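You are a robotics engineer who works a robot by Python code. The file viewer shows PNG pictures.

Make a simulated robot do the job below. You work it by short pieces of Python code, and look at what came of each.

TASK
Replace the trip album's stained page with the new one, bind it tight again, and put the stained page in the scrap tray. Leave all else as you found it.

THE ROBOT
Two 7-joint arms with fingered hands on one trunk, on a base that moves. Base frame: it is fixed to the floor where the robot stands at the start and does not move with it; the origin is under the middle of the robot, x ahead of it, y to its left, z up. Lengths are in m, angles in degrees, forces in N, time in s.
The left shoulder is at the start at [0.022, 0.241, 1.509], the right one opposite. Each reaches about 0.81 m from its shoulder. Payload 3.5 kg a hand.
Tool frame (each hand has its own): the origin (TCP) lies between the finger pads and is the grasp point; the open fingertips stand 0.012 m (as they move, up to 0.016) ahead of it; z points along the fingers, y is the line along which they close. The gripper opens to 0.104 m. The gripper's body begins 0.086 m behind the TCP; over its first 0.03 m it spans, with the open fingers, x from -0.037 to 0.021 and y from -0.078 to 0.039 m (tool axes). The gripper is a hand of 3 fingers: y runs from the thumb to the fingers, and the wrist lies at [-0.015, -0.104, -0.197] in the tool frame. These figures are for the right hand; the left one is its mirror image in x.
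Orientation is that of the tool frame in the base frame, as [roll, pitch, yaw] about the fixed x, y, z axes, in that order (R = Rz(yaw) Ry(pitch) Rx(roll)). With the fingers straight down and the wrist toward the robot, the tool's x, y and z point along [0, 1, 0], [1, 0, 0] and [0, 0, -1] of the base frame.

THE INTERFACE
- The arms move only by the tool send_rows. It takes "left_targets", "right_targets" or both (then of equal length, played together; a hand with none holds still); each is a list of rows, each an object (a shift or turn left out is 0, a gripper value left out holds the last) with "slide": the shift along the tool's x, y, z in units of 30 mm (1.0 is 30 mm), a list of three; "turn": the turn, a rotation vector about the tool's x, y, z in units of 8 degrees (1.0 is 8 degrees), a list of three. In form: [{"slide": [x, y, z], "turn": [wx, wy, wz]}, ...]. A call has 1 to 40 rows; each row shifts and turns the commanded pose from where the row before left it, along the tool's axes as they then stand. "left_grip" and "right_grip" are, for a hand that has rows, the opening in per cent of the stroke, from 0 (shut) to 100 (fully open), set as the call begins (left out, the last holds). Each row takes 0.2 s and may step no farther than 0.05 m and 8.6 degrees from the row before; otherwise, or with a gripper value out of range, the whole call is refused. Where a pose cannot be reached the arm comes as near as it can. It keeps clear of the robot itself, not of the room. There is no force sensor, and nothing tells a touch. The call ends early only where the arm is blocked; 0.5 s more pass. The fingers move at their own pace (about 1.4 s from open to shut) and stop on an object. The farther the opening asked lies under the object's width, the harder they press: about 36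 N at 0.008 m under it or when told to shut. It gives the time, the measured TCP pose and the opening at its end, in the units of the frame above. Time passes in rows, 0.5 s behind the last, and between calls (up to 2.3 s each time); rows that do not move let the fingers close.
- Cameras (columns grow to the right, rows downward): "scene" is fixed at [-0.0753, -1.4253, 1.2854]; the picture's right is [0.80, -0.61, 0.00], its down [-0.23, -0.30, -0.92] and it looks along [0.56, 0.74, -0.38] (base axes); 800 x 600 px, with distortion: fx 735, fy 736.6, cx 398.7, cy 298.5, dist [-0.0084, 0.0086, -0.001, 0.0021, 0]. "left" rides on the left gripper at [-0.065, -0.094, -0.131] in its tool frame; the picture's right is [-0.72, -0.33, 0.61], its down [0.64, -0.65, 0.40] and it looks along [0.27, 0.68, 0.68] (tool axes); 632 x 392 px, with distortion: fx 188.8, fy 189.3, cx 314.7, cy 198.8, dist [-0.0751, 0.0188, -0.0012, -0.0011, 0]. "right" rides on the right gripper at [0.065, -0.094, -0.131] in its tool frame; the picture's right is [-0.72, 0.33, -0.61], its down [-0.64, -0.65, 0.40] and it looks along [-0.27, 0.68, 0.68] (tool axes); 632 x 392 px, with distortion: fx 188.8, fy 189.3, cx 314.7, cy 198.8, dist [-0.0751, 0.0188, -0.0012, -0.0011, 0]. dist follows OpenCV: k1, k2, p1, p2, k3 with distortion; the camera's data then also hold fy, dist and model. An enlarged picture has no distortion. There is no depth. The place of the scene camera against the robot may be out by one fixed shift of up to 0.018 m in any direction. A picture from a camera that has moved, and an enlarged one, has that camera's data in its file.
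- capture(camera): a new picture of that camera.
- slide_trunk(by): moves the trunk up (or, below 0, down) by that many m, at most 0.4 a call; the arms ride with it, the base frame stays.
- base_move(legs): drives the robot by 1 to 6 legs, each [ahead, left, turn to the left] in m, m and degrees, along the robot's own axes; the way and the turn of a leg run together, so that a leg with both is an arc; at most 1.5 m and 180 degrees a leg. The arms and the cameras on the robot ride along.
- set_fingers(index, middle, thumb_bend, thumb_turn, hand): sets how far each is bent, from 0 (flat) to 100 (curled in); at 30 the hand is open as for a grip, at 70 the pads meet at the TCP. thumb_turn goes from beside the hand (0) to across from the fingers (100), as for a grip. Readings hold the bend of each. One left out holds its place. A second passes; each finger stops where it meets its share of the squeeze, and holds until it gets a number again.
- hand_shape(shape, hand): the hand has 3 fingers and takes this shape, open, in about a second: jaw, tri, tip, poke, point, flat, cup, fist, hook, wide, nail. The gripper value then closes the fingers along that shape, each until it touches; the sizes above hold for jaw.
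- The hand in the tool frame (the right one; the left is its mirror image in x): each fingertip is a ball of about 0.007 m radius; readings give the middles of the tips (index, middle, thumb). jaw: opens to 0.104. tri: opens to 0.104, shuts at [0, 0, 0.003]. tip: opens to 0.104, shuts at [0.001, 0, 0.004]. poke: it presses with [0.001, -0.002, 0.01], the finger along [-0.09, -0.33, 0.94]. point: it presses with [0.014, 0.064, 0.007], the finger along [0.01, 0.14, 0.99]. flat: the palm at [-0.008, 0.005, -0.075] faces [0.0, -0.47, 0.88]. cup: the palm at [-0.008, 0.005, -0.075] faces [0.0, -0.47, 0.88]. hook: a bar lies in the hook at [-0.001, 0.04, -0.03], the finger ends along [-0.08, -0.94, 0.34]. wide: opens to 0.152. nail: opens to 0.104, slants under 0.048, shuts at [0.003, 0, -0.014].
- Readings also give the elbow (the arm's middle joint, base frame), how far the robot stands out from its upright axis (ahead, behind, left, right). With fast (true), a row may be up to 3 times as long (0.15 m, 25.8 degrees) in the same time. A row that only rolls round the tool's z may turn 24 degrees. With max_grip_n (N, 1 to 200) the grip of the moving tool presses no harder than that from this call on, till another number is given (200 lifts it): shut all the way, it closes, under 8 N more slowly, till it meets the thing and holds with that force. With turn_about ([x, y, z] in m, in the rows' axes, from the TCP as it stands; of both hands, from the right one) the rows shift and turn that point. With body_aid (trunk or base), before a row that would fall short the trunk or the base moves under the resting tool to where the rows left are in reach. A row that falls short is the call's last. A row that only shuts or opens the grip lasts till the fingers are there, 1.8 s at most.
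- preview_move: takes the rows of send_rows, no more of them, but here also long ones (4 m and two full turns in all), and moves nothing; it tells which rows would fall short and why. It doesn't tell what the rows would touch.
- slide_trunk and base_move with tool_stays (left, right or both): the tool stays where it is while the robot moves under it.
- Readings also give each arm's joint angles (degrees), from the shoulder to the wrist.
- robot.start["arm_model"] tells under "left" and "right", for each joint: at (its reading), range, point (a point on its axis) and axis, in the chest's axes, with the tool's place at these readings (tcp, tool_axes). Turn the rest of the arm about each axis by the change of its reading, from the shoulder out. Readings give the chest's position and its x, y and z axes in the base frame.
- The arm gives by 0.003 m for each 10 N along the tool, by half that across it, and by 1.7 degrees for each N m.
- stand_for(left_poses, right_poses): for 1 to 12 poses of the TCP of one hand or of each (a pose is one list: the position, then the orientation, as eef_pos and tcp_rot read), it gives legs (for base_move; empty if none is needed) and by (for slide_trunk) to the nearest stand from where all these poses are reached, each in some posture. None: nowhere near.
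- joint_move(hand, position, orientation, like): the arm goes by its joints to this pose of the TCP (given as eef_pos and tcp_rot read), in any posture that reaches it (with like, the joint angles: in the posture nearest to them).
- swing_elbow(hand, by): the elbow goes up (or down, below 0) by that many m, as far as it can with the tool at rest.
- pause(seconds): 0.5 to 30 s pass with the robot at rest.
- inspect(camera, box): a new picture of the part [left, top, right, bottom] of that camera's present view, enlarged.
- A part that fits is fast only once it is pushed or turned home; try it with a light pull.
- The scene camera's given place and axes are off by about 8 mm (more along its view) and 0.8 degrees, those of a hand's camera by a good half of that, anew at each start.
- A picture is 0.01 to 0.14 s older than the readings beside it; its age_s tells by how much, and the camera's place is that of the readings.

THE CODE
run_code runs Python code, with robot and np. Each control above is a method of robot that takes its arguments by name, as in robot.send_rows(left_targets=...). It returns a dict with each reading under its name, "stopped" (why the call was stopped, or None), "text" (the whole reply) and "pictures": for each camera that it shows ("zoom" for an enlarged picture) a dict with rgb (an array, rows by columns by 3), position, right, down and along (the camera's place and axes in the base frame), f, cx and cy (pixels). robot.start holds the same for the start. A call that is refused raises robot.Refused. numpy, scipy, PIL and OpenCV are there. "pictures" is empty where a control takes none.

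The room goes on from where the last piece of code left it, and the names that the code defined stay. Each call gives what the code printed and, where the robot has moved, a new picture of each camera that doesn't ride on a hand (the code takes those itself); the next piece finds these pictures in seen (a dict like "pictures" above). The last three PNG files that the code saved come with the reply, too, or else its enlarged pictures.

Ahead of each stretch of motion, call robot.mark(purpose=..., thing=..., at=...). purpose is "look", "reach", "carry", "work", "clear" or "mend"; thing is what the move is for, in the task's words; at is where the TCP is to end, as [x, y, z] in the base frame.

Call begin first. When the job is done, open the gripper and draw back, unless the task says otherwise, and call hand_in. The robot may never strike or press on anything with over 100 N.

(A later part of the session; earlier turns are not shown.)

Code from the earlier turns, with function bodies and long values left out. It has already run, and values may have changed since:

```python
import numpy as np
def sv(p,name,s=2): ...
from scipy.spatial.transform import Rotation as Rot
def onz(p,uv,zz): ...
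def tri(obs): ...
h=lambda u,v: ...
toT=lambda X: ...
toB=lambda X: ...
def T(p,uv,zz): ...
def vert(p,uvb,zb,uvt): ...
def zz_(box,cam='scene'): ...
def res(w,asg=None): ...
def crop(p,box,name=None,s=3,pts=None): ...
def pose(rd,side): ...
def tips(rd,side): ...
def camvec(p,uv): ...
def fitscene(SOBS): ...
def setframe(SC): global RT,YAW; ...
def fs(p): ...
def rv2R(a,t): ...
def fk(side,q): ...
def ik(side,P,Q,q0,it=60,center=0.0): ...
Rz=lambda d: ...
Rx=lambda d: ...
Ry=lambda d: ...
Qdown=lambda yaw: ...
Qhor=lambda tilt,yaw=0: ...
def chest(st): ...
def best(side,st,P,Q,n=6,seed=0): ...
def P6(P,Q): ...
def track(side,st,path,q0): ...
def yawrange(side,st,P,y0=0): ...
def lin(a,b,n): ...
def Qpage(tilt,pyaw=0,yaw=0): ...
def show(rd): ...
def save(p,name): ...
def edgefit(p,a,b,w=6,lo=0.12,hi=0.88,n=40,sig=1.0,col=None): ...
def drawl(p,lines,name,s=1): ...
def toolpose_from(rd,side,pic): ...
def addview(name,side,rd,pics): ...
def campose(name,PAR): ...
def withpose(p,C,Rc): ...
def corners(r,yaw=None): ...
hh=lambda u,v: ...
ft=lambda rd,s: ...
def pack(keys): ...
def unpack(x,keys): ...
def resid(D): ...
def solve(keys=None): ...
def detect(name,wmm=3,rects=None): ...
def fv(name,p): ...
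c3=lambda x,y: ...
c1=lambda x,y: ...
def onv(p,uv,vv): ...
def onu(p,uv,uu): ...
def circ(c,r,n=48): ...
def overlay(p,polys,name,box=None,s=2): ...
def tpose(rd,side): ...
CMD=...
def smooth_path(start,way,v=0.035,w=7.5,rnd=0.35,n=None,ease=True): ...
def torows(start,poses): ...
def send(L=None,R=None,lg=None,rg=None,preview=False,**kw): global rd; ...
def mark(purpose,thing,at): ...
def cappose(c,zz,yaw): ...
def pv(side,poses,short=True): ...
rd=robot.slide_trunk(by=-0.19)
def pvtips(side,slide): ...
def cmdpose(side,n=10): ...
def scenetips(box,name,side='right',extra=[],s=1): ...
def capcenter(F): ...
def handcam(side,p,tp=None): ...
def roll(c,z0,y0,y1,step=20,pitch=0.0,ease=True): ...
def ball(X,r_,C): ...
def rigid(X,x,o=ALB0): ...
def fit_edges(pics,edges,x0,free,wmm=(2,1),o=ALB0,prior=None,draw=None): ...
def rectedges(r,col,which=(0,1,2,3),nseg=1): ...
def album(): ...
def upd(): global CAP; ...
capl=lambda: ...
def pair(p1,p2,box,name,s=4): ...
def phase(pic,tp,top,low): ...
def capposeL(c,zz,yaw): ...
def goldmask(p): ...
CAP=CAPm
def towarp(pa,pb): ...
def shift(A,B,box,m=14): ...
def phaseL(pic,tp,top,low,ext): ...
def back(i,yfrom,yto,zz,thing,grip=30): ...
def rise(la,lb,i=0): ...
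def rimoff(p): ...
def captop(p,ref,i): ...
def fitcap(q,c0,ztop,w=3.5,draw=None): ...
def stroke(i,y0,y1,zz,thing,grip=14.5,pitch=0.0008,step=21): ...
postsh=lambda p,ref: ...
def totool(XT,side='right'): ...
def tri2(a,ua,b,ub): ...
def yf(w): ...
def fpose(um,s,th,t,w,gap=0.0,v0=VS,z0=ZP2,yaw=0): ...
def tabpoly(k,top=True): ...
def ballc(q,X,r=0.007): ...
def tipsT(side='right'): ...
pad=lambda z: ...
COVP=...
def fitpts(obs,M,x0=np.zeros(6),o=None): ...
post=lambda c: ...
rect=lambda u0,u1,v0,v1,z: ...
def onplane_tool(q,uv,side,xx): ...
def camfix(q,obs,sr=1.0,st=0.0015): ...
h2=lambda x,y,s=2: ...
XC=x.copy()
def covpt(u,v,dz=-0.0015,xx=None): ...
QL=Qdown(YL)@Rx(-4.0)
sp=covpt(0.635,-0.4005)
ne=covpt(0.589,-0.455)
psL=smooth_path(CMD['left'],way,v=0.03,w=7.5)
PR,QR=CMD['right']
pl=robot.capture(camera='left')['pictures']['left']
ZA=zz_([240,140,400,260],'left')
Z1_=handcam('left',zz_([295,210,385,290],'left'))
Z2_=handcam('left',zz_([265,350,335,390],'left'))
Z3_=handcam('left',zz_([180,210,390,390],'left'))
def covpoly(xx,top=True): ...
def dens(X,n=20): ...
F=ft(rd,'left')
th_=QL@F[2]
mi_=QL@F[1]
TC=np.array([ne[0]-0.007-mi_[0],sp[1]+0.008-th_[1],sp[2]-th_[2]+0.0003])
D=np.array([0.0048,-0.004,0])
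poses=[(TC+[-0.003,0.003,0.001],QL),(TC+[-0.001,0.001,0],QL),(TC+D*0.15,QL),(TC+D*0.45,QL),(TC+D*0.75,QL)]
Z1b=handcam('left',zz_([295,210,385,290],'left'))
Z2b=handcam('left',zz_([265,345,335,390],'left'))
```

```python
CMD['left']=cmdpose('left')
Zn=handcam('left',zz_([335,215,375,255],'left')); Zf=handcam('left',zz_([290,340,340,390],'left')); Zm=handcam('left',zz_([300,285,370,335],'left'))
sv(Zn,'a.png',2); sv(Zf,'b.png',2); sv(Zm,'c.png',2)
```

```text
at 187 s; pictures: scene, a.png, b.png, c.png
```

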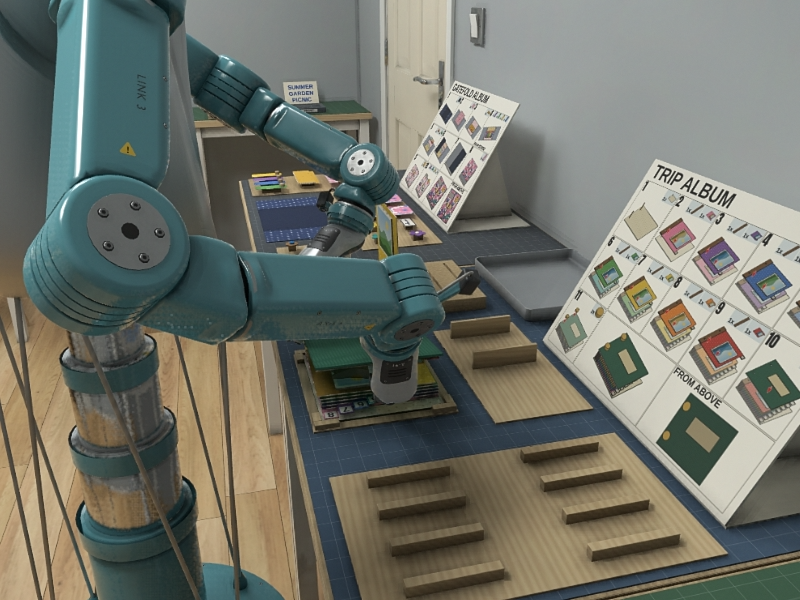

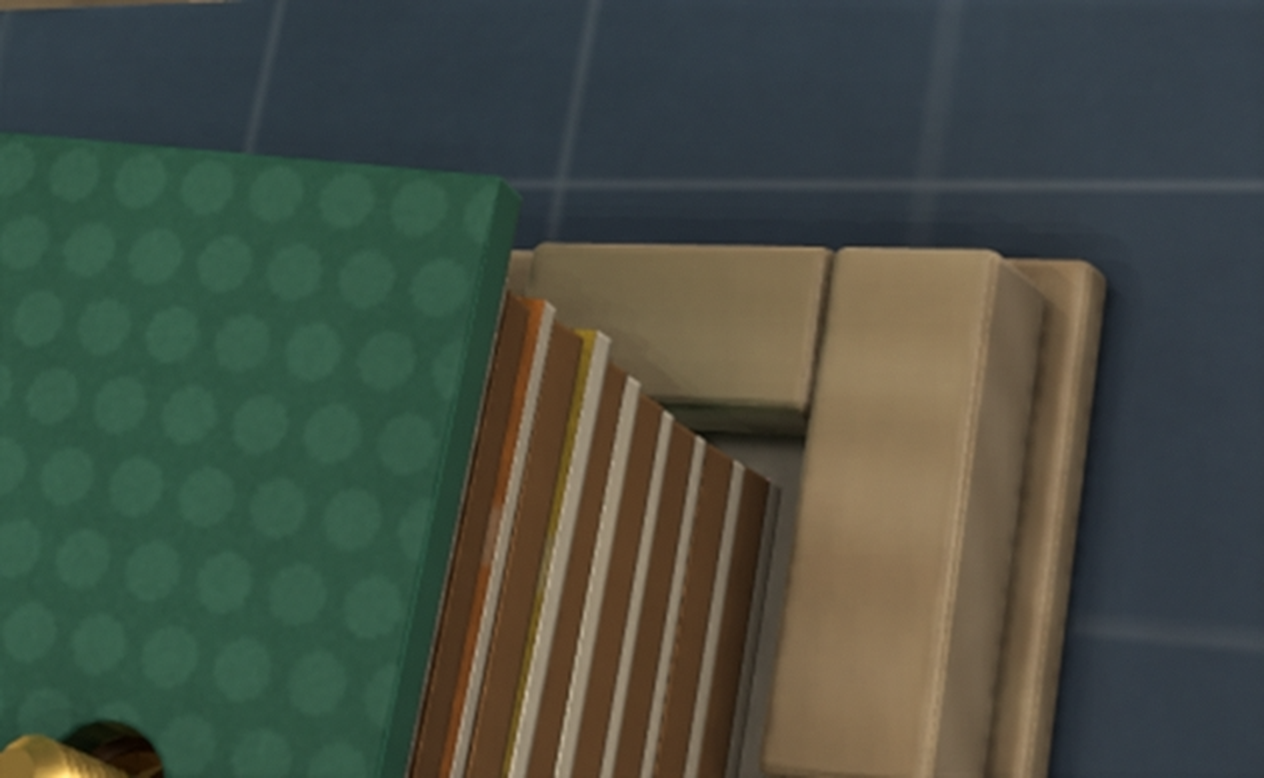

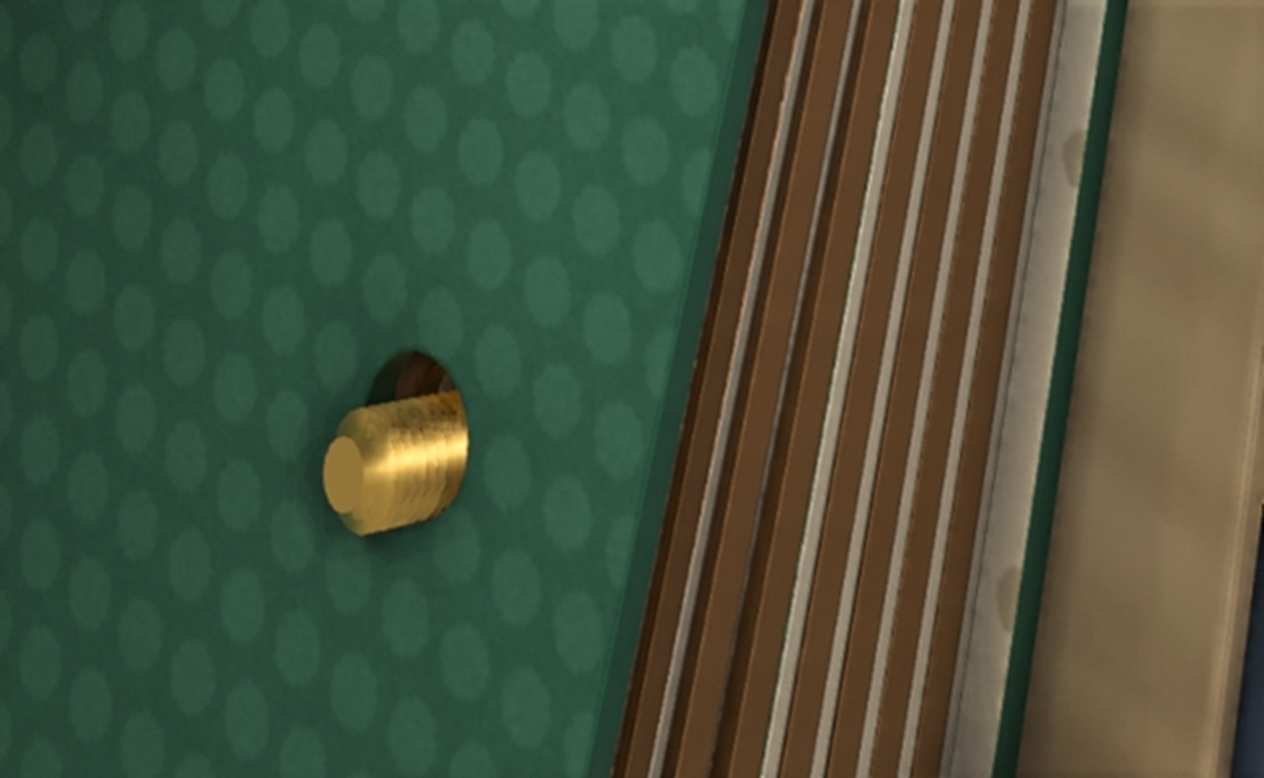

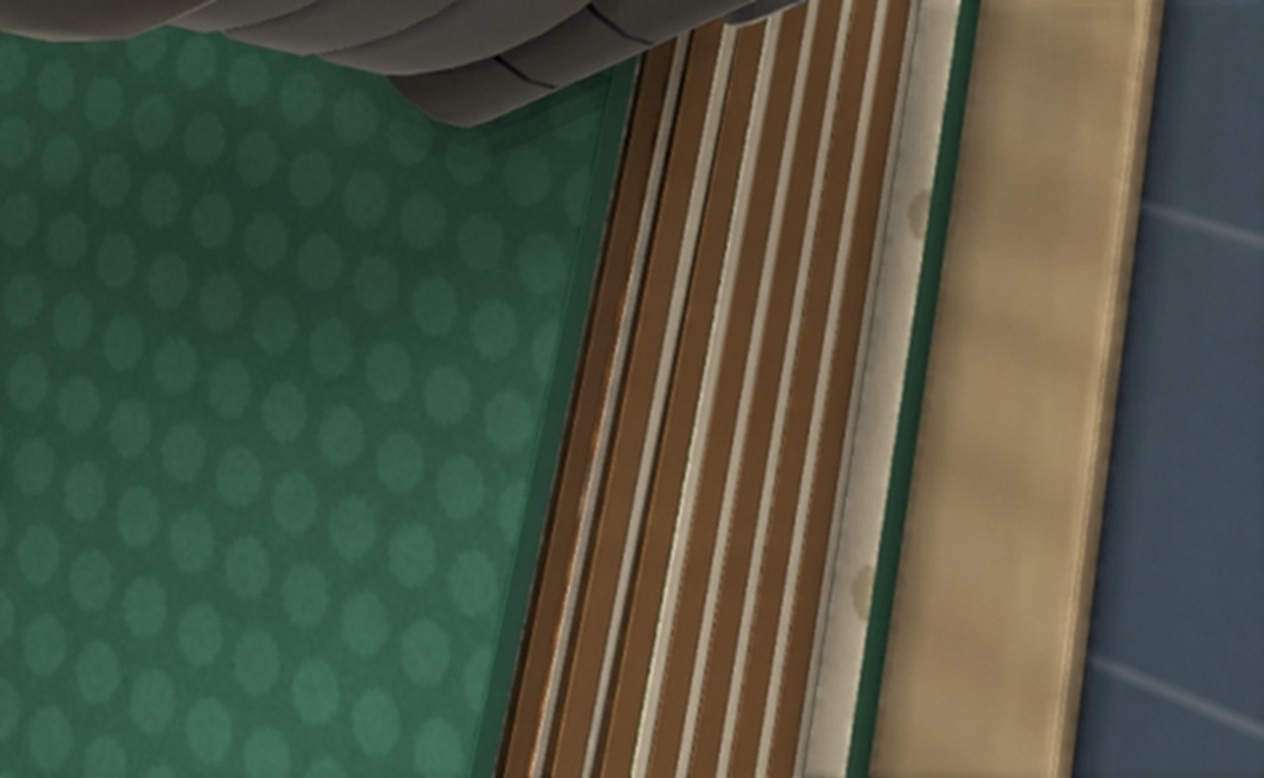

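```python
ZT={k:0.838-0.0044*(k-1) for k in range(1,9)}
print('near corners (top)')
for k,uv in [(2,(543,300)),(3,(597,331)),(4,(629,375)),(5,(664,411)),(6,(698,437)),(7,(735,461))]:
    print(k,T(Zn,h2(*uv),ZT[k]).round(4))
print('cover top',T(Zn,h2(501,178),0.8439-0.0005).round(4),'bottom',T(Zn,h2(521,195),0.8404).round(4))
print('far (top edge left side of white line)')
for k,uvs in [(2,[(802,0),(651,770)]),(3,[(854,0),(745,620)]),(4,[(898,0),(762,770)]),(5,[(940,0),(812,770)]),(6,[(981,0),(858,770)]),(7,[(1021,0),(901,770)])]:
    print(k,[T(Zf,h2(*uv),ZT[k]).round(4) for uv in uvs])
print('cover top',[T(Zf,h2(*uv),0.8434).round(4) for uv in [(745,0),(588,770)]],'bottom',[T(Zf,h2(*uv),0.8404).round(4) for uv in [(767,0),(611,770)]])
print('far tip',T(Zf,h2(343,474),0.853).round(4),'hole',T(Zf,h2(416,437),0.8465).round(4))
print('near tip',T(Z1b,h2(463,434),0.853).round(4),'hole',T(Z1b,h2(507,438),0.8465).round(4))
```

```text
near corners (top)
2 [ 0.5881 -0.4059  0.8336]
3 [ 0.5882 -0.4052  0.8292]
4 [ 0.5891 -0.4057  0.8248]
5 [ 0.5896 -0.4059  0.8204]
6 [ 0.5896 -0.4063  0.816 ]
7 [ 0.5896 -0.4064  0.8116]
cover top [ 0.5851 -0.403   0.8434] bottom [ 0.5849 -0.4037  0.8404]
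far (top edge left side of white line)
2 [array([ 0.6847, -0.4081,  0.8336]), array([ 0.7199, -0.4087,  0.8336])]
3 [array([ 0.6846, -0.4075,  0.8292]), array([ 0.7136, -0.4074,  0.8292])]
4 [array([ 0.6847, -0.4073,  0.8248]), array([ 0.7208, -0.4076,  0.8248])]
5 [array([ 0.6848, -0.4071,  0.8204]), array([ 0.7214, -0.4072,  0.8204])]
6 [array([ 0.6849, -0.407 ,  0.816 ]), array([ 0.722 , -0.4069,  0.816 ])]
7 [array([ 0.6849, -0.4068,  0.8116]), array([ 0.7227, -0.4068,  0.8116])]
cover top [array([ 0.6833, -0.4051,  0.8434]), array([ 0.7167, -0.4057,  0.8434])] bottom [array([ 0.6837, -0.4058,  0.8404]), array([ 0.7176, -0.4065,  0.8404])]
far tip [ 0.709 -0.418  0.853] hole [ 0.7086 -0.419   0.8465]
near tip [ 0.6193 -0.4174  0.853 ] hole [ 0.618  -0.4173  0.8465]
at 187 s; pictures: none, as the robot has not moved
```

```python
PR,QR=CMD['right']; PLf,QLf=CMD['left']
mark('reach','album cover with the two top pages',PR+[0,0,-0.0015])
send(L=[(PLf+[-0.001,0.001,0.001],QLf),(PLf+[-0.002,0.002,0.002],QLf),(PLf+[-0.002,0.002,0.002],QLf)],R=[(PR+[0,0,-0.0007],QR),(PR+[0,0,-0.0015],QR),(PR+[0,0,-0.0015],QR)],lg=90,rg=4)
print(rd['right_fingertips'],rd['right_bend'])
CMD['left']=cmdpose('left'); CMD['right']=cmdpose('right')
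LBN=[305,215,385,280]; LBF=[280,335,350,390]
A1=handcam('left',zz_(LBN,'left')); A2=handcam('left',zz_(LBF,'left')); A3=handcam('right',zz_([200,140,420,330],'right'))
sv(A1,'a.png',2); sv(A2,'b.png',2); sv(A3,'c.png',2)
```

```text
left t 187.6 at [ 0.6017 -0.4169  0.861 ] err mm [ 1.  -1.5  0.6] deg [ 0.1 -0.1  0.2] w 0.0955 q [54.6, -11.7, -92.2, 56.8, 96.9, -75.3, -95.6]
right t 187.6 at [ 0.6721 -0.5427  0.8668] err mm [0.6 0.2 0.2] deg [-0.2 -0.2 -0.1] w 0.0102 q [-29.3, 40.9, 5.0, 106.4, 80.8, -60.4, 98.6]
[[0.0062, 0.0114, 0.0039], [-0.0111, 0.0116, 0.0026], [0.0, -0.0085, 0.0018]] [67.0, 67.0, 66.0, 100.0]
at 188 s; pictures: scene, a.png, b.png, c.png
```

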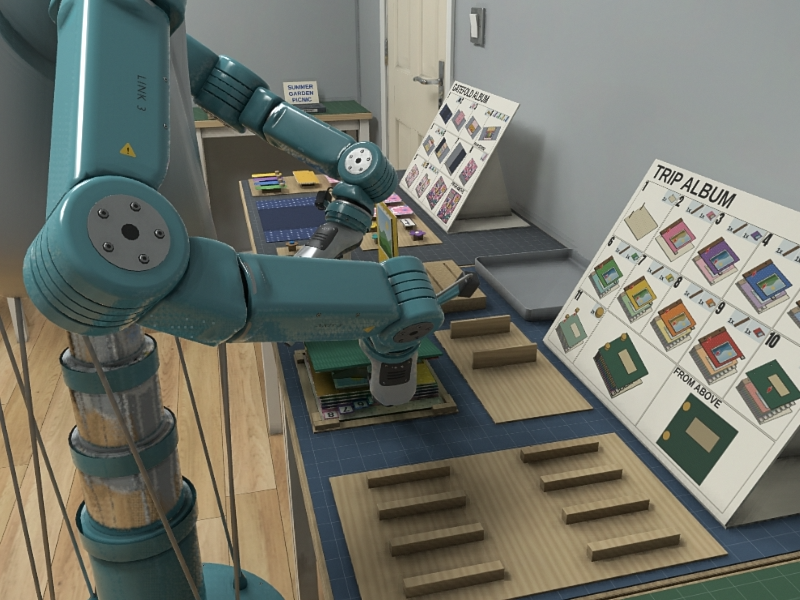

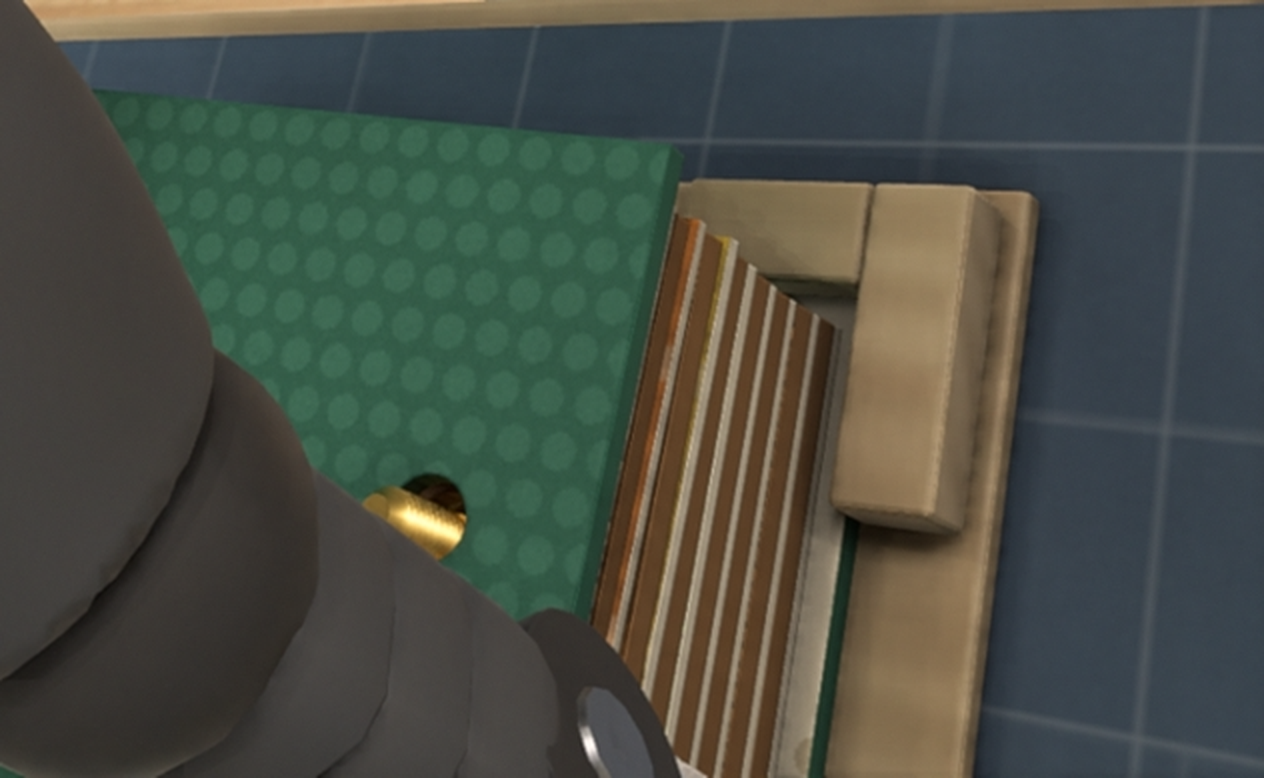

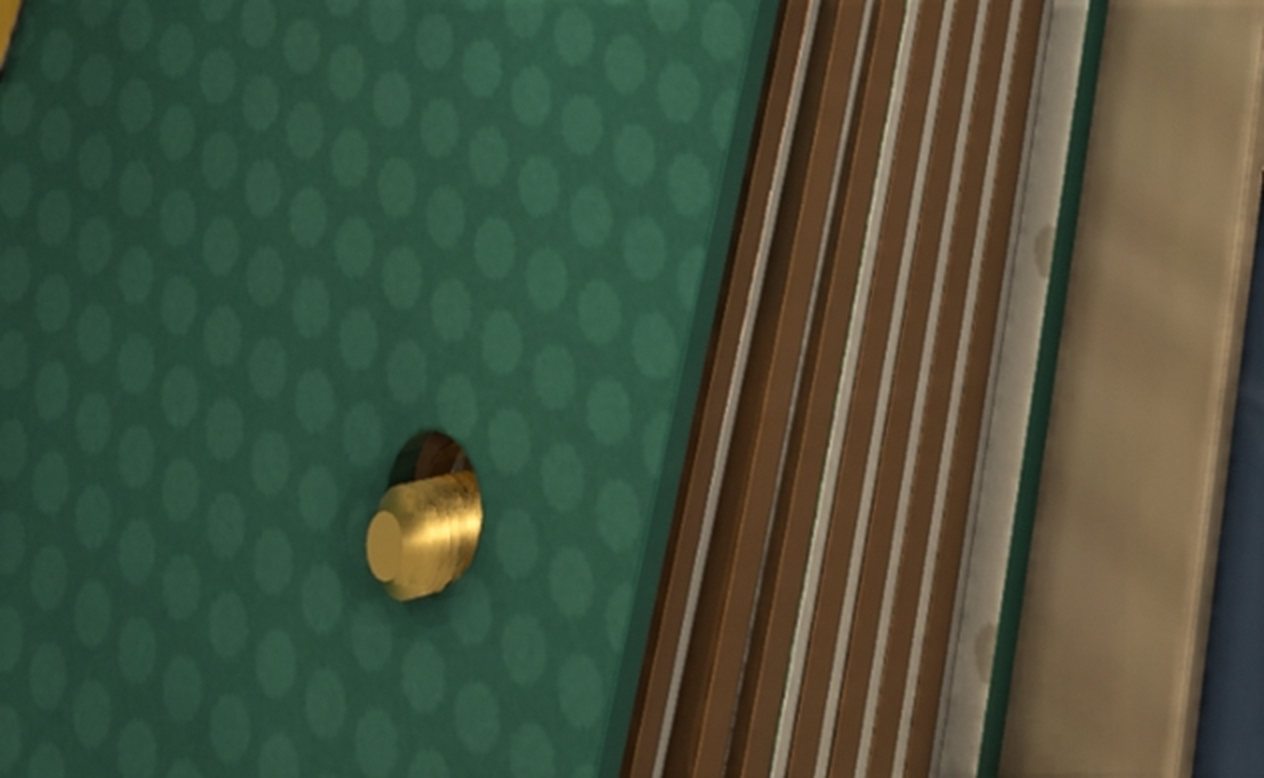

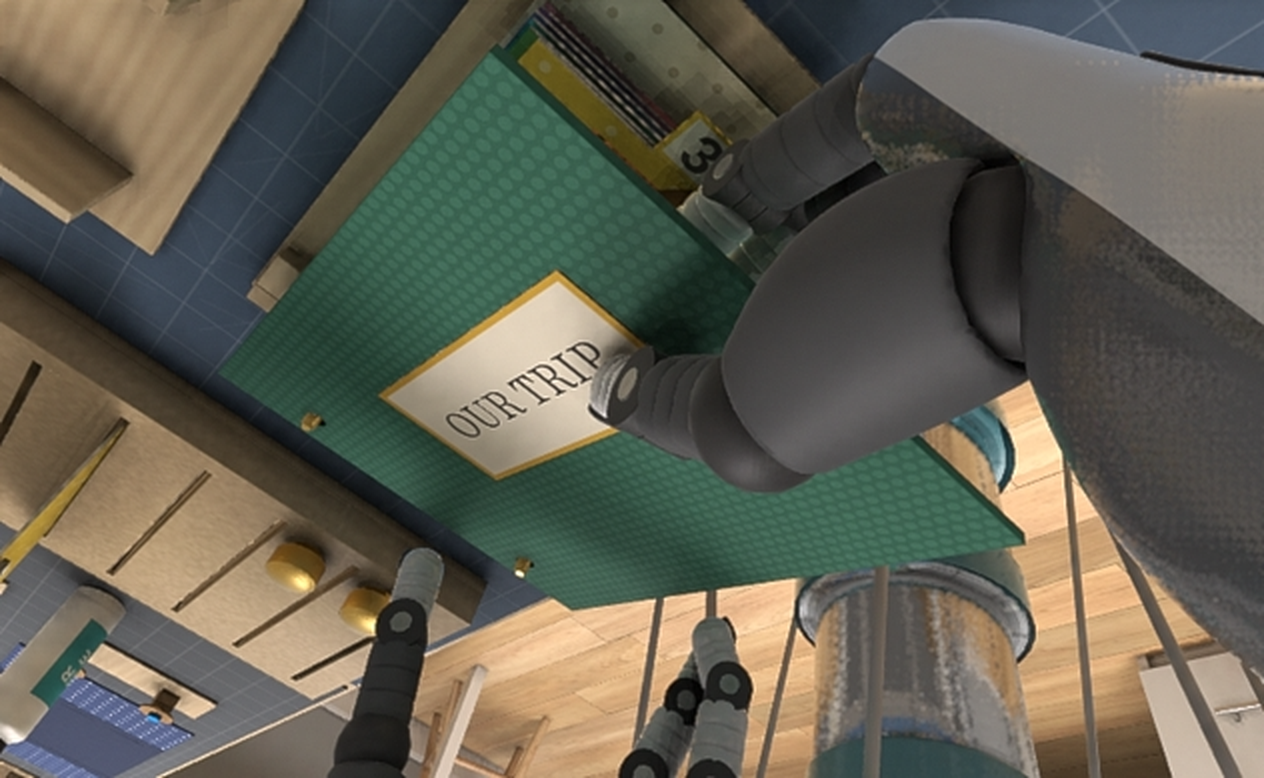

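```python
PR,QR=CMD['right']; PB0=(PR.copy(),QR.copy())
HOLE=np.array([0.667,-0.417,0.840])
def blockpose(dz,dt,du=0,dv=0,yaw=0,base=None):
    P,Q=PB0 if base is None else base; Rr=Rz(yaw)@Rx(dt)
    return HOLE+Rr@(P-HOLE)+[du,dv,dz],Rr@Q
poses=[blockpose(0.0012,0.2,0.0004,0.0001),blockpose(0.0035,0.5,0.0008,0.0003),blockpose(0.0065,0.9,0.001,0.0004),blockpose(0.0095,1.3,0.001,0.0004),blockpose(0.012,1.6,0.001,0.0004)]
mark('carry','album cover with the two top pages',poses[-1][0])
send(R=poses)
print(rd['right_fingertips'],rd['right_bend'])
B1=handcam('left',zz_(LBN,'left')); B2=handcam('left',zz_(LBF,'left')); B3=handcam('right',zz_([200,140,420,330],'right'))
sv(B1,'a.png',2); sv(B2,'b.png',2); sv(B3,'c.png',2)
```

```text
right t 189.2 at [ 0.6721 -0.5433  0.8746] err mm [-0.1 -0.4 -0.7] deg [-0.2  0.2  0. ] w 0.0092 q [-29.4, 41.1, 6.0, 106.2, 83.3, -61.2, 97.4]
[[0.0045, 0.0112, 0.0046], [-0.0113, 0.0132, 0.0037], [-0.0021, -0.01, 0.0022]] [68.0, 67.0, 66.0, 100.0]
at 189 s; pictures: scene, a.png, b.png, c.png
```

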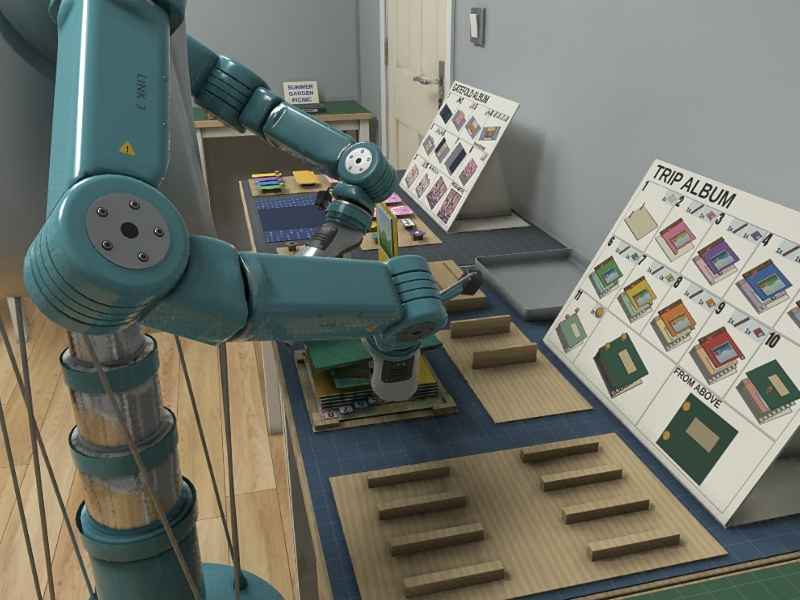

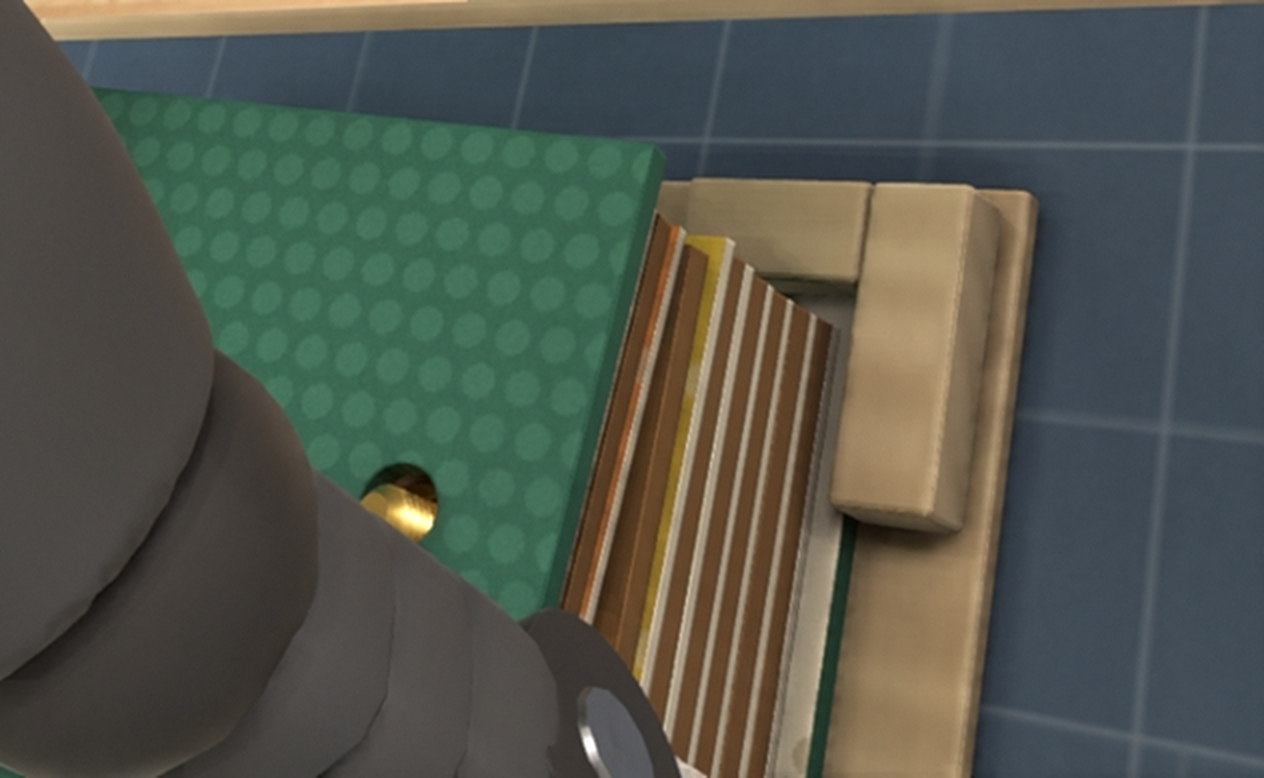

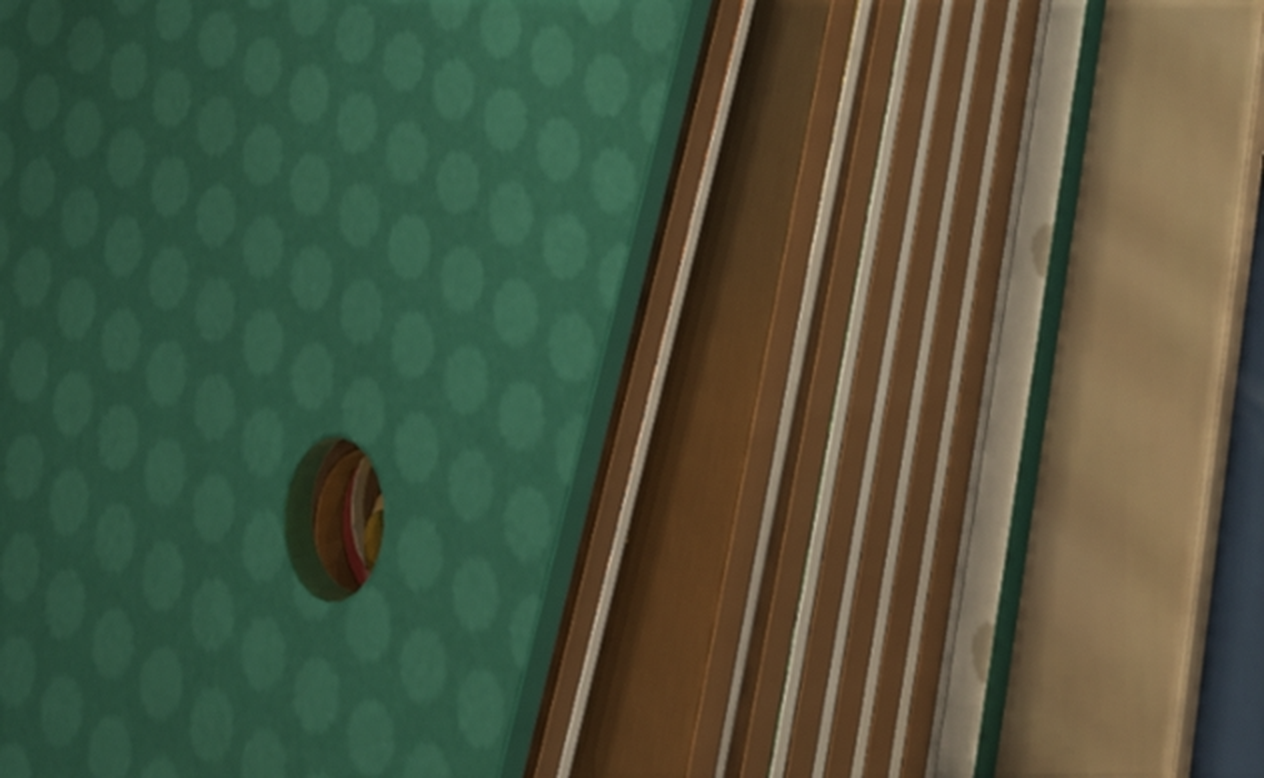

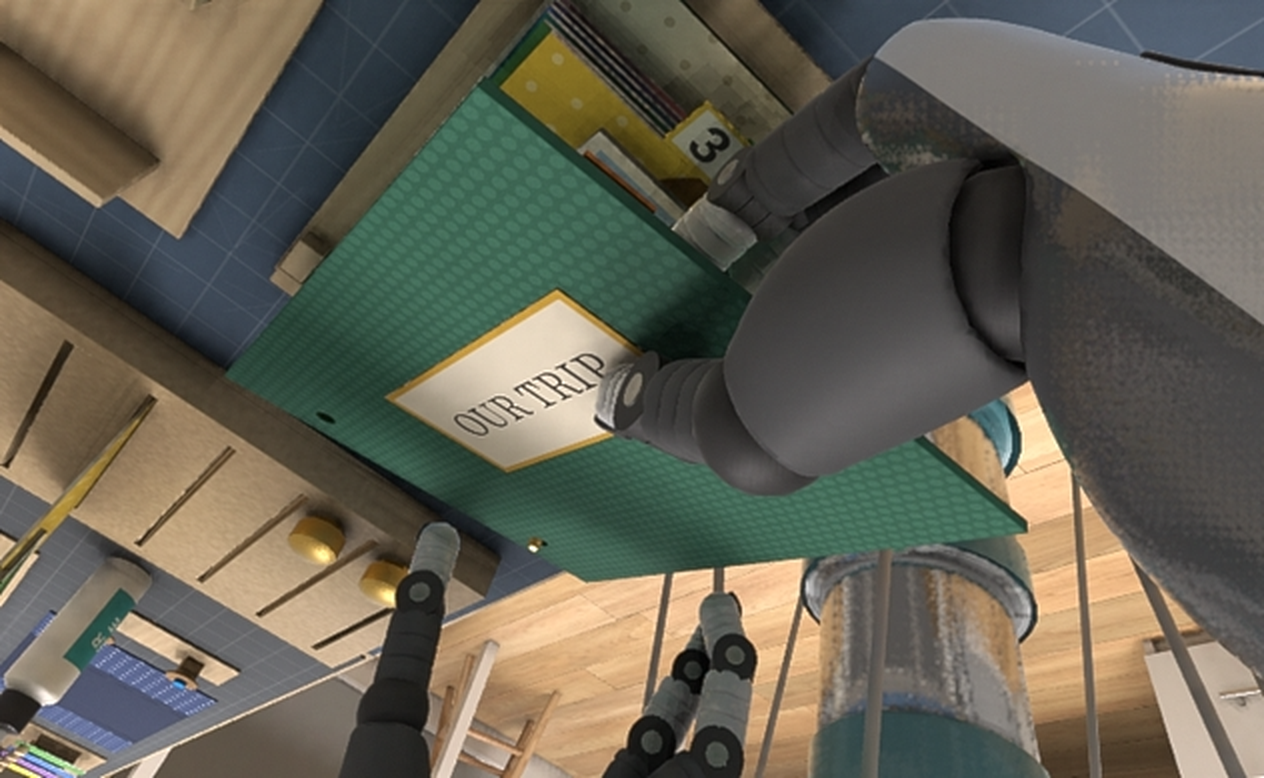

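```python
COVP['hn']=(0.622,-0.417,0.8439); COVP['hf']=(0.712,-0.417,0.8439)
def covfit(q,pts,x0=np.array([0,0,0.003,-12,0,0.])):
    x,r=fitpts([(q,h2(*uv),k) for k,uv in pts.items()],COVP,x0)
    e=Rot.from_rotvec(np.radians(x[3:])).as_euler('xyz',degrees=True)
    print('tilt %.2f roll %.2f yaw %.2f'%(-e[0],e[1],e[2]),'res',np.abs(r).max(),[ (k,rigid(np.array([COVP[k]]),x)[0].round(4)) for k in ('hn','hf')]); return x
xa=covfit(A3,dict(ff=(491,50),fn=(1023,545),l2=(556,269),l3=(381,397),l4=(497,479),sf=(221,374),sn=(572,609)))
xb=covfit(B3,dict(ff=(481,81),fn=(1027,530),l2=(557,289),l3=(386,398),l4=(507,472),sf=(226,375),sn=(588,581),hf=(326,418)))
for nm,Zs in (('A',(A1,A2)),('B',(B1,B2))): pass
print('A',T(A1,h2(670,144),0.8434).round(4),T(A2,h2(436,512),0.8465).round(4))
for z in (0.844,0.845,0.846,0.847): print('B near corner',T(B1,h2(652,144),z).round(4),'hole',T(B1,h2(399,505),z+0.005).round(4),'far hole',T(B2,h2(335,517),z+0.010).round(4))
```

```text
tilt 9.79 roll -0.67 yaw -0.64 res 1.3 [('hn', array([ 0.6189, -0.4151,  0.8476])), ('hf', array([ 0.7089, -0.4161,  0.8486]))]
tilt 10.60 roll -5.07 yaw -0.03 res 1.5 [('hn', array([ 0.6186, -0.4165,  0.851 ])), ('hf', array([ 0.7083, -0.4165,  0.8589]))]
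A [ 0.5859 -0.4011  0.8434] [ 0.7095 -0.4178  0.8465]
B near corner [ 0.5862 -0.4024  0.844 ] hole [ 0.6184 -0.4163  0.849 ] far hole [ 0.7094 -0.4191  0.854 ]
B near corner [ 0.5865 -0.4017  0.845 ] hole [ 0.6186 -0.4154  0.85  ] far hole [ 0.7088 -0.4182  0.855 ]
B near corner [ 0.5869 -0.401   0.846 ] hole [ 0.6187 -0.4146  0.851 ] far hole [ 0.7083 -0.4173  0.856 ]
B near corner [ 0.5873 -0.4003  0.847 ] hole [ 0.6189 -0.4138  0.852 ] far hole [ 0.7078 -0.4164  0.857 ]
at 189 s; pictures: none, as the robot has not moved
```

```python
def blockpose2(dz,dt,ro,du=0.001,dv=0.0004):
    P,Q=blockpose(dz,dt,du,dv); return P,Q@Rz(ro)
P_,Q_=blockpose2(0.02,2,4.5); print(Q_[:,0])
poses=[blockpose2(0.0135,1.8,1.0,0.0012,0.0006),blockpose2(0.016,2.1,2.6,0.0014,0.0008),blockpose2(0.019,2.4,4.0,0.0015,0.0009),blockpose2(0.0235,2.8,4.6,0.0015,0.0009),blockpose2(0.029,3.2,4.6,0.0015,0.0009),blockpose2(0.034,3.5,4.6,0.0015,0.0009),blockpose2(0.037,3.6,4.6,0.0015,0.0009)]
mark('carry','album cover with the two top pages',poses[-1][0])
send(R=poses)
print(rd['right_fingertips'],rd['right_bend'])
C1=handcam('left',zz_([285,205,385,280],'left')); C2=handcam('left',zz_([250,330,350,390],'left')); C3=handcam('right',zz_([200,140,420,330],'right'))
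sv(C1,'a.png',2); sv(C2,'b.png',2); sv(C3,'c.png',2)
```

```text
[ 0.9971 -0.0139 -0.0744]
right t 191.2 at [ 0.6734 -0.5426  0.8959] err mm [ 0.7  0.5 -0. ] deg [-0.4 -0.1 -0.1] w 0.0093 q [-29.6, 43.0, 7.9, 108.0, 87.3, -64.7, 101.6]
[[0.0045, 0.01, 0.0039], [-0.011, 0.0121, 0.0023], [-0.0009, -0.0111, 0.0021]] [68.0, 68.0, 66.0, 100.0]
at 192 s; pictures: scene, a.png, b.png, c.png
```

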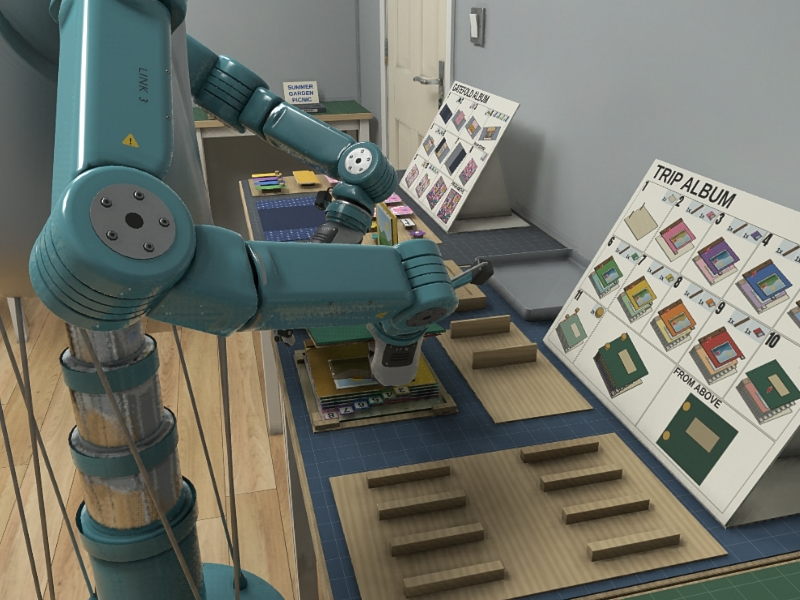

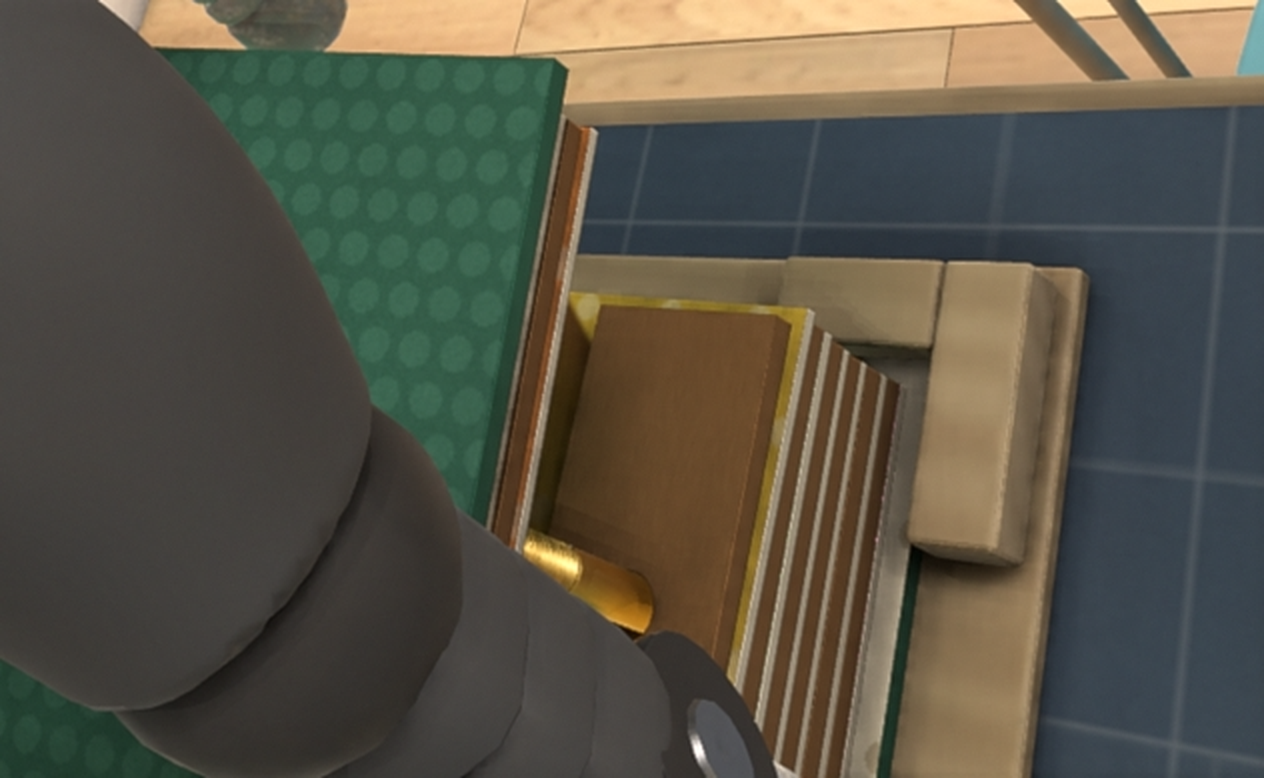

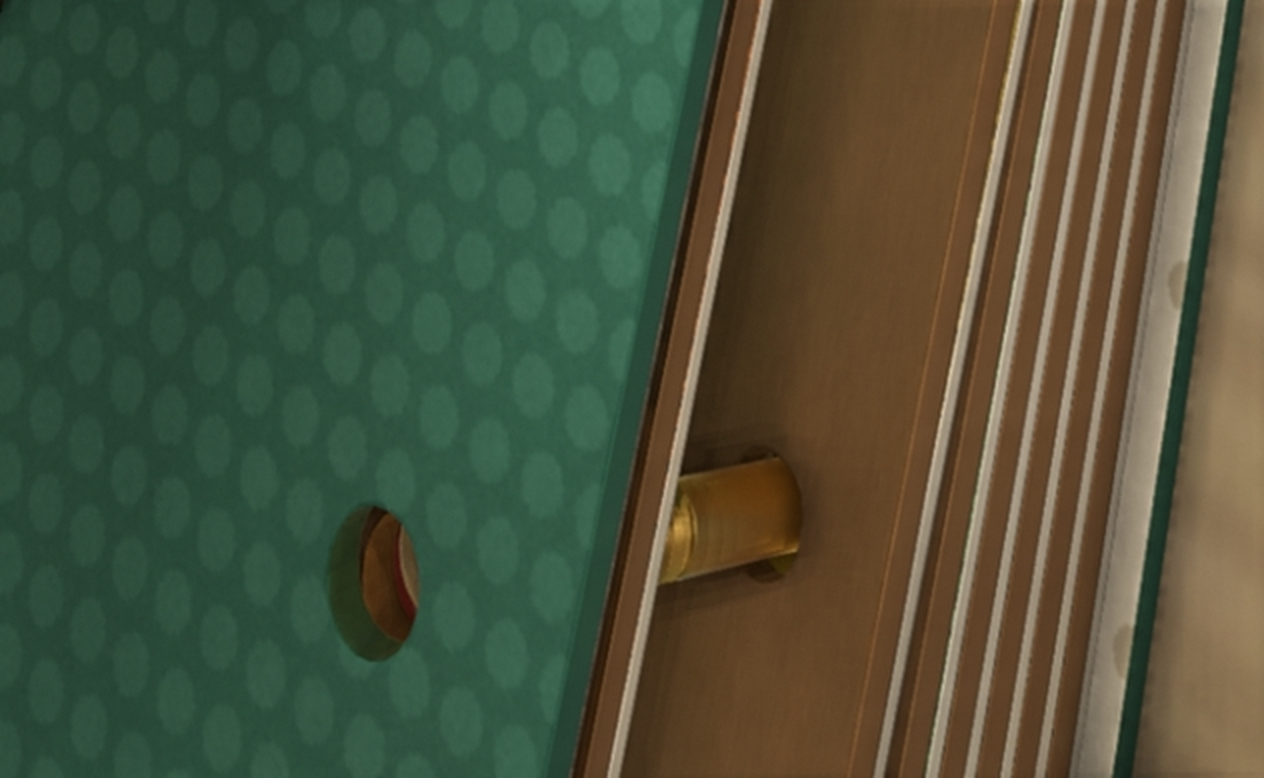

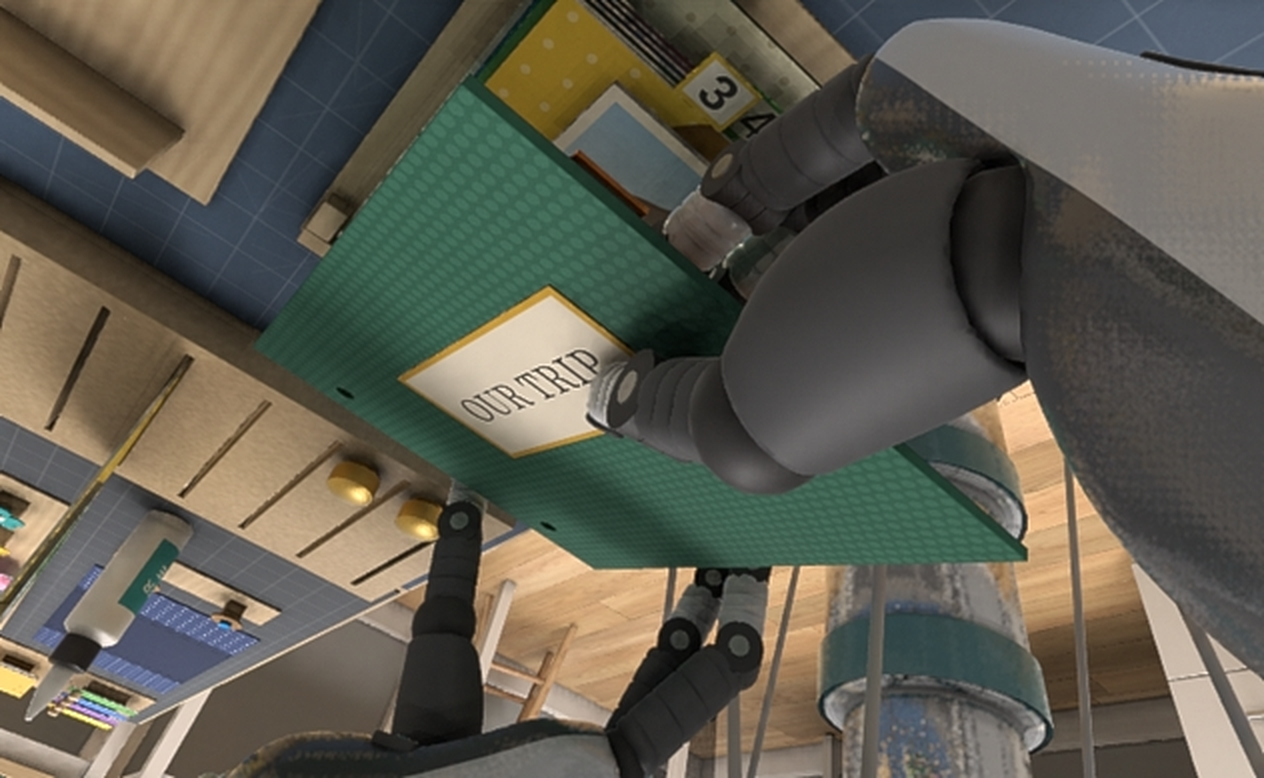

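```python
xc=covfit(C3,dict(ff=(466,78),fn=(1026,560),l2=(549,286),l3=(398,379),l4=(514,457),sf=(256,346),sn=(595,568),hf=(345,392),hn=(548,526)))
print('tool tilt',np.degrees(np.arcsin(-CMD['right'][1][2,2])))
print('left view: near corner',[T(C1,h2(552,58),z).round(4) for z in (0.860,0.863,0.866)],'far hole',[T(C2,h2(375,582),z).round(4) for z in (0.862,0.865,0.868)])
```

```text
tilt 12.92 roll 2.54 yaw -0.52 res 1.9 [('hn', array([ 0.6184, -0.4167,  0.8742])), ('hf', array([ 0.7083, -0.4175,  0.8702]))]
tool tilt 8.497446078930846
left view: near corner [array([ 0.575 , -0.4177,  0.86  ]), array([ 0.5765, -0.4149,  0.863 ]), array([ 0.578 , -0.4122,  0.866 ])] far hole [array([ 0.7132, -0.4248,  0.862 ]), array([ 0.7115, -0.4219,  0.865 ]), array([ 0.7098, -0.419 ,  0.868 ])]
at 192 s; pictures: none, as the robot has not moved
```

```python
qs_=fs(zz_([430,305,550,385])); qr_=handcam('right',zz_([120,70,260,260],'right'))
def box(u0,u1,v0,v1,z0,z1):
    return [rect(u0,u1,v0,v1,z1)]+[np.array([toB([u,v,z0]),toB([u,v,z1])]) for u in (u0,u1) for v in (v0,v1)]
pol=box(0.81,0.905,-0.401,-0.393,0.804,0.828)+box(0.81,0.905,-0.501,-0.493,0.804,0.828)+[rect(0.792,0.922,-0.6335,-0.368,0.804)]
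overlay(qs_,pol,'a.png',s=1.5); overlay(qr_,pol,'b.png',s=2)
```

```text
at 192 s; pictures: a.png, b.png
```

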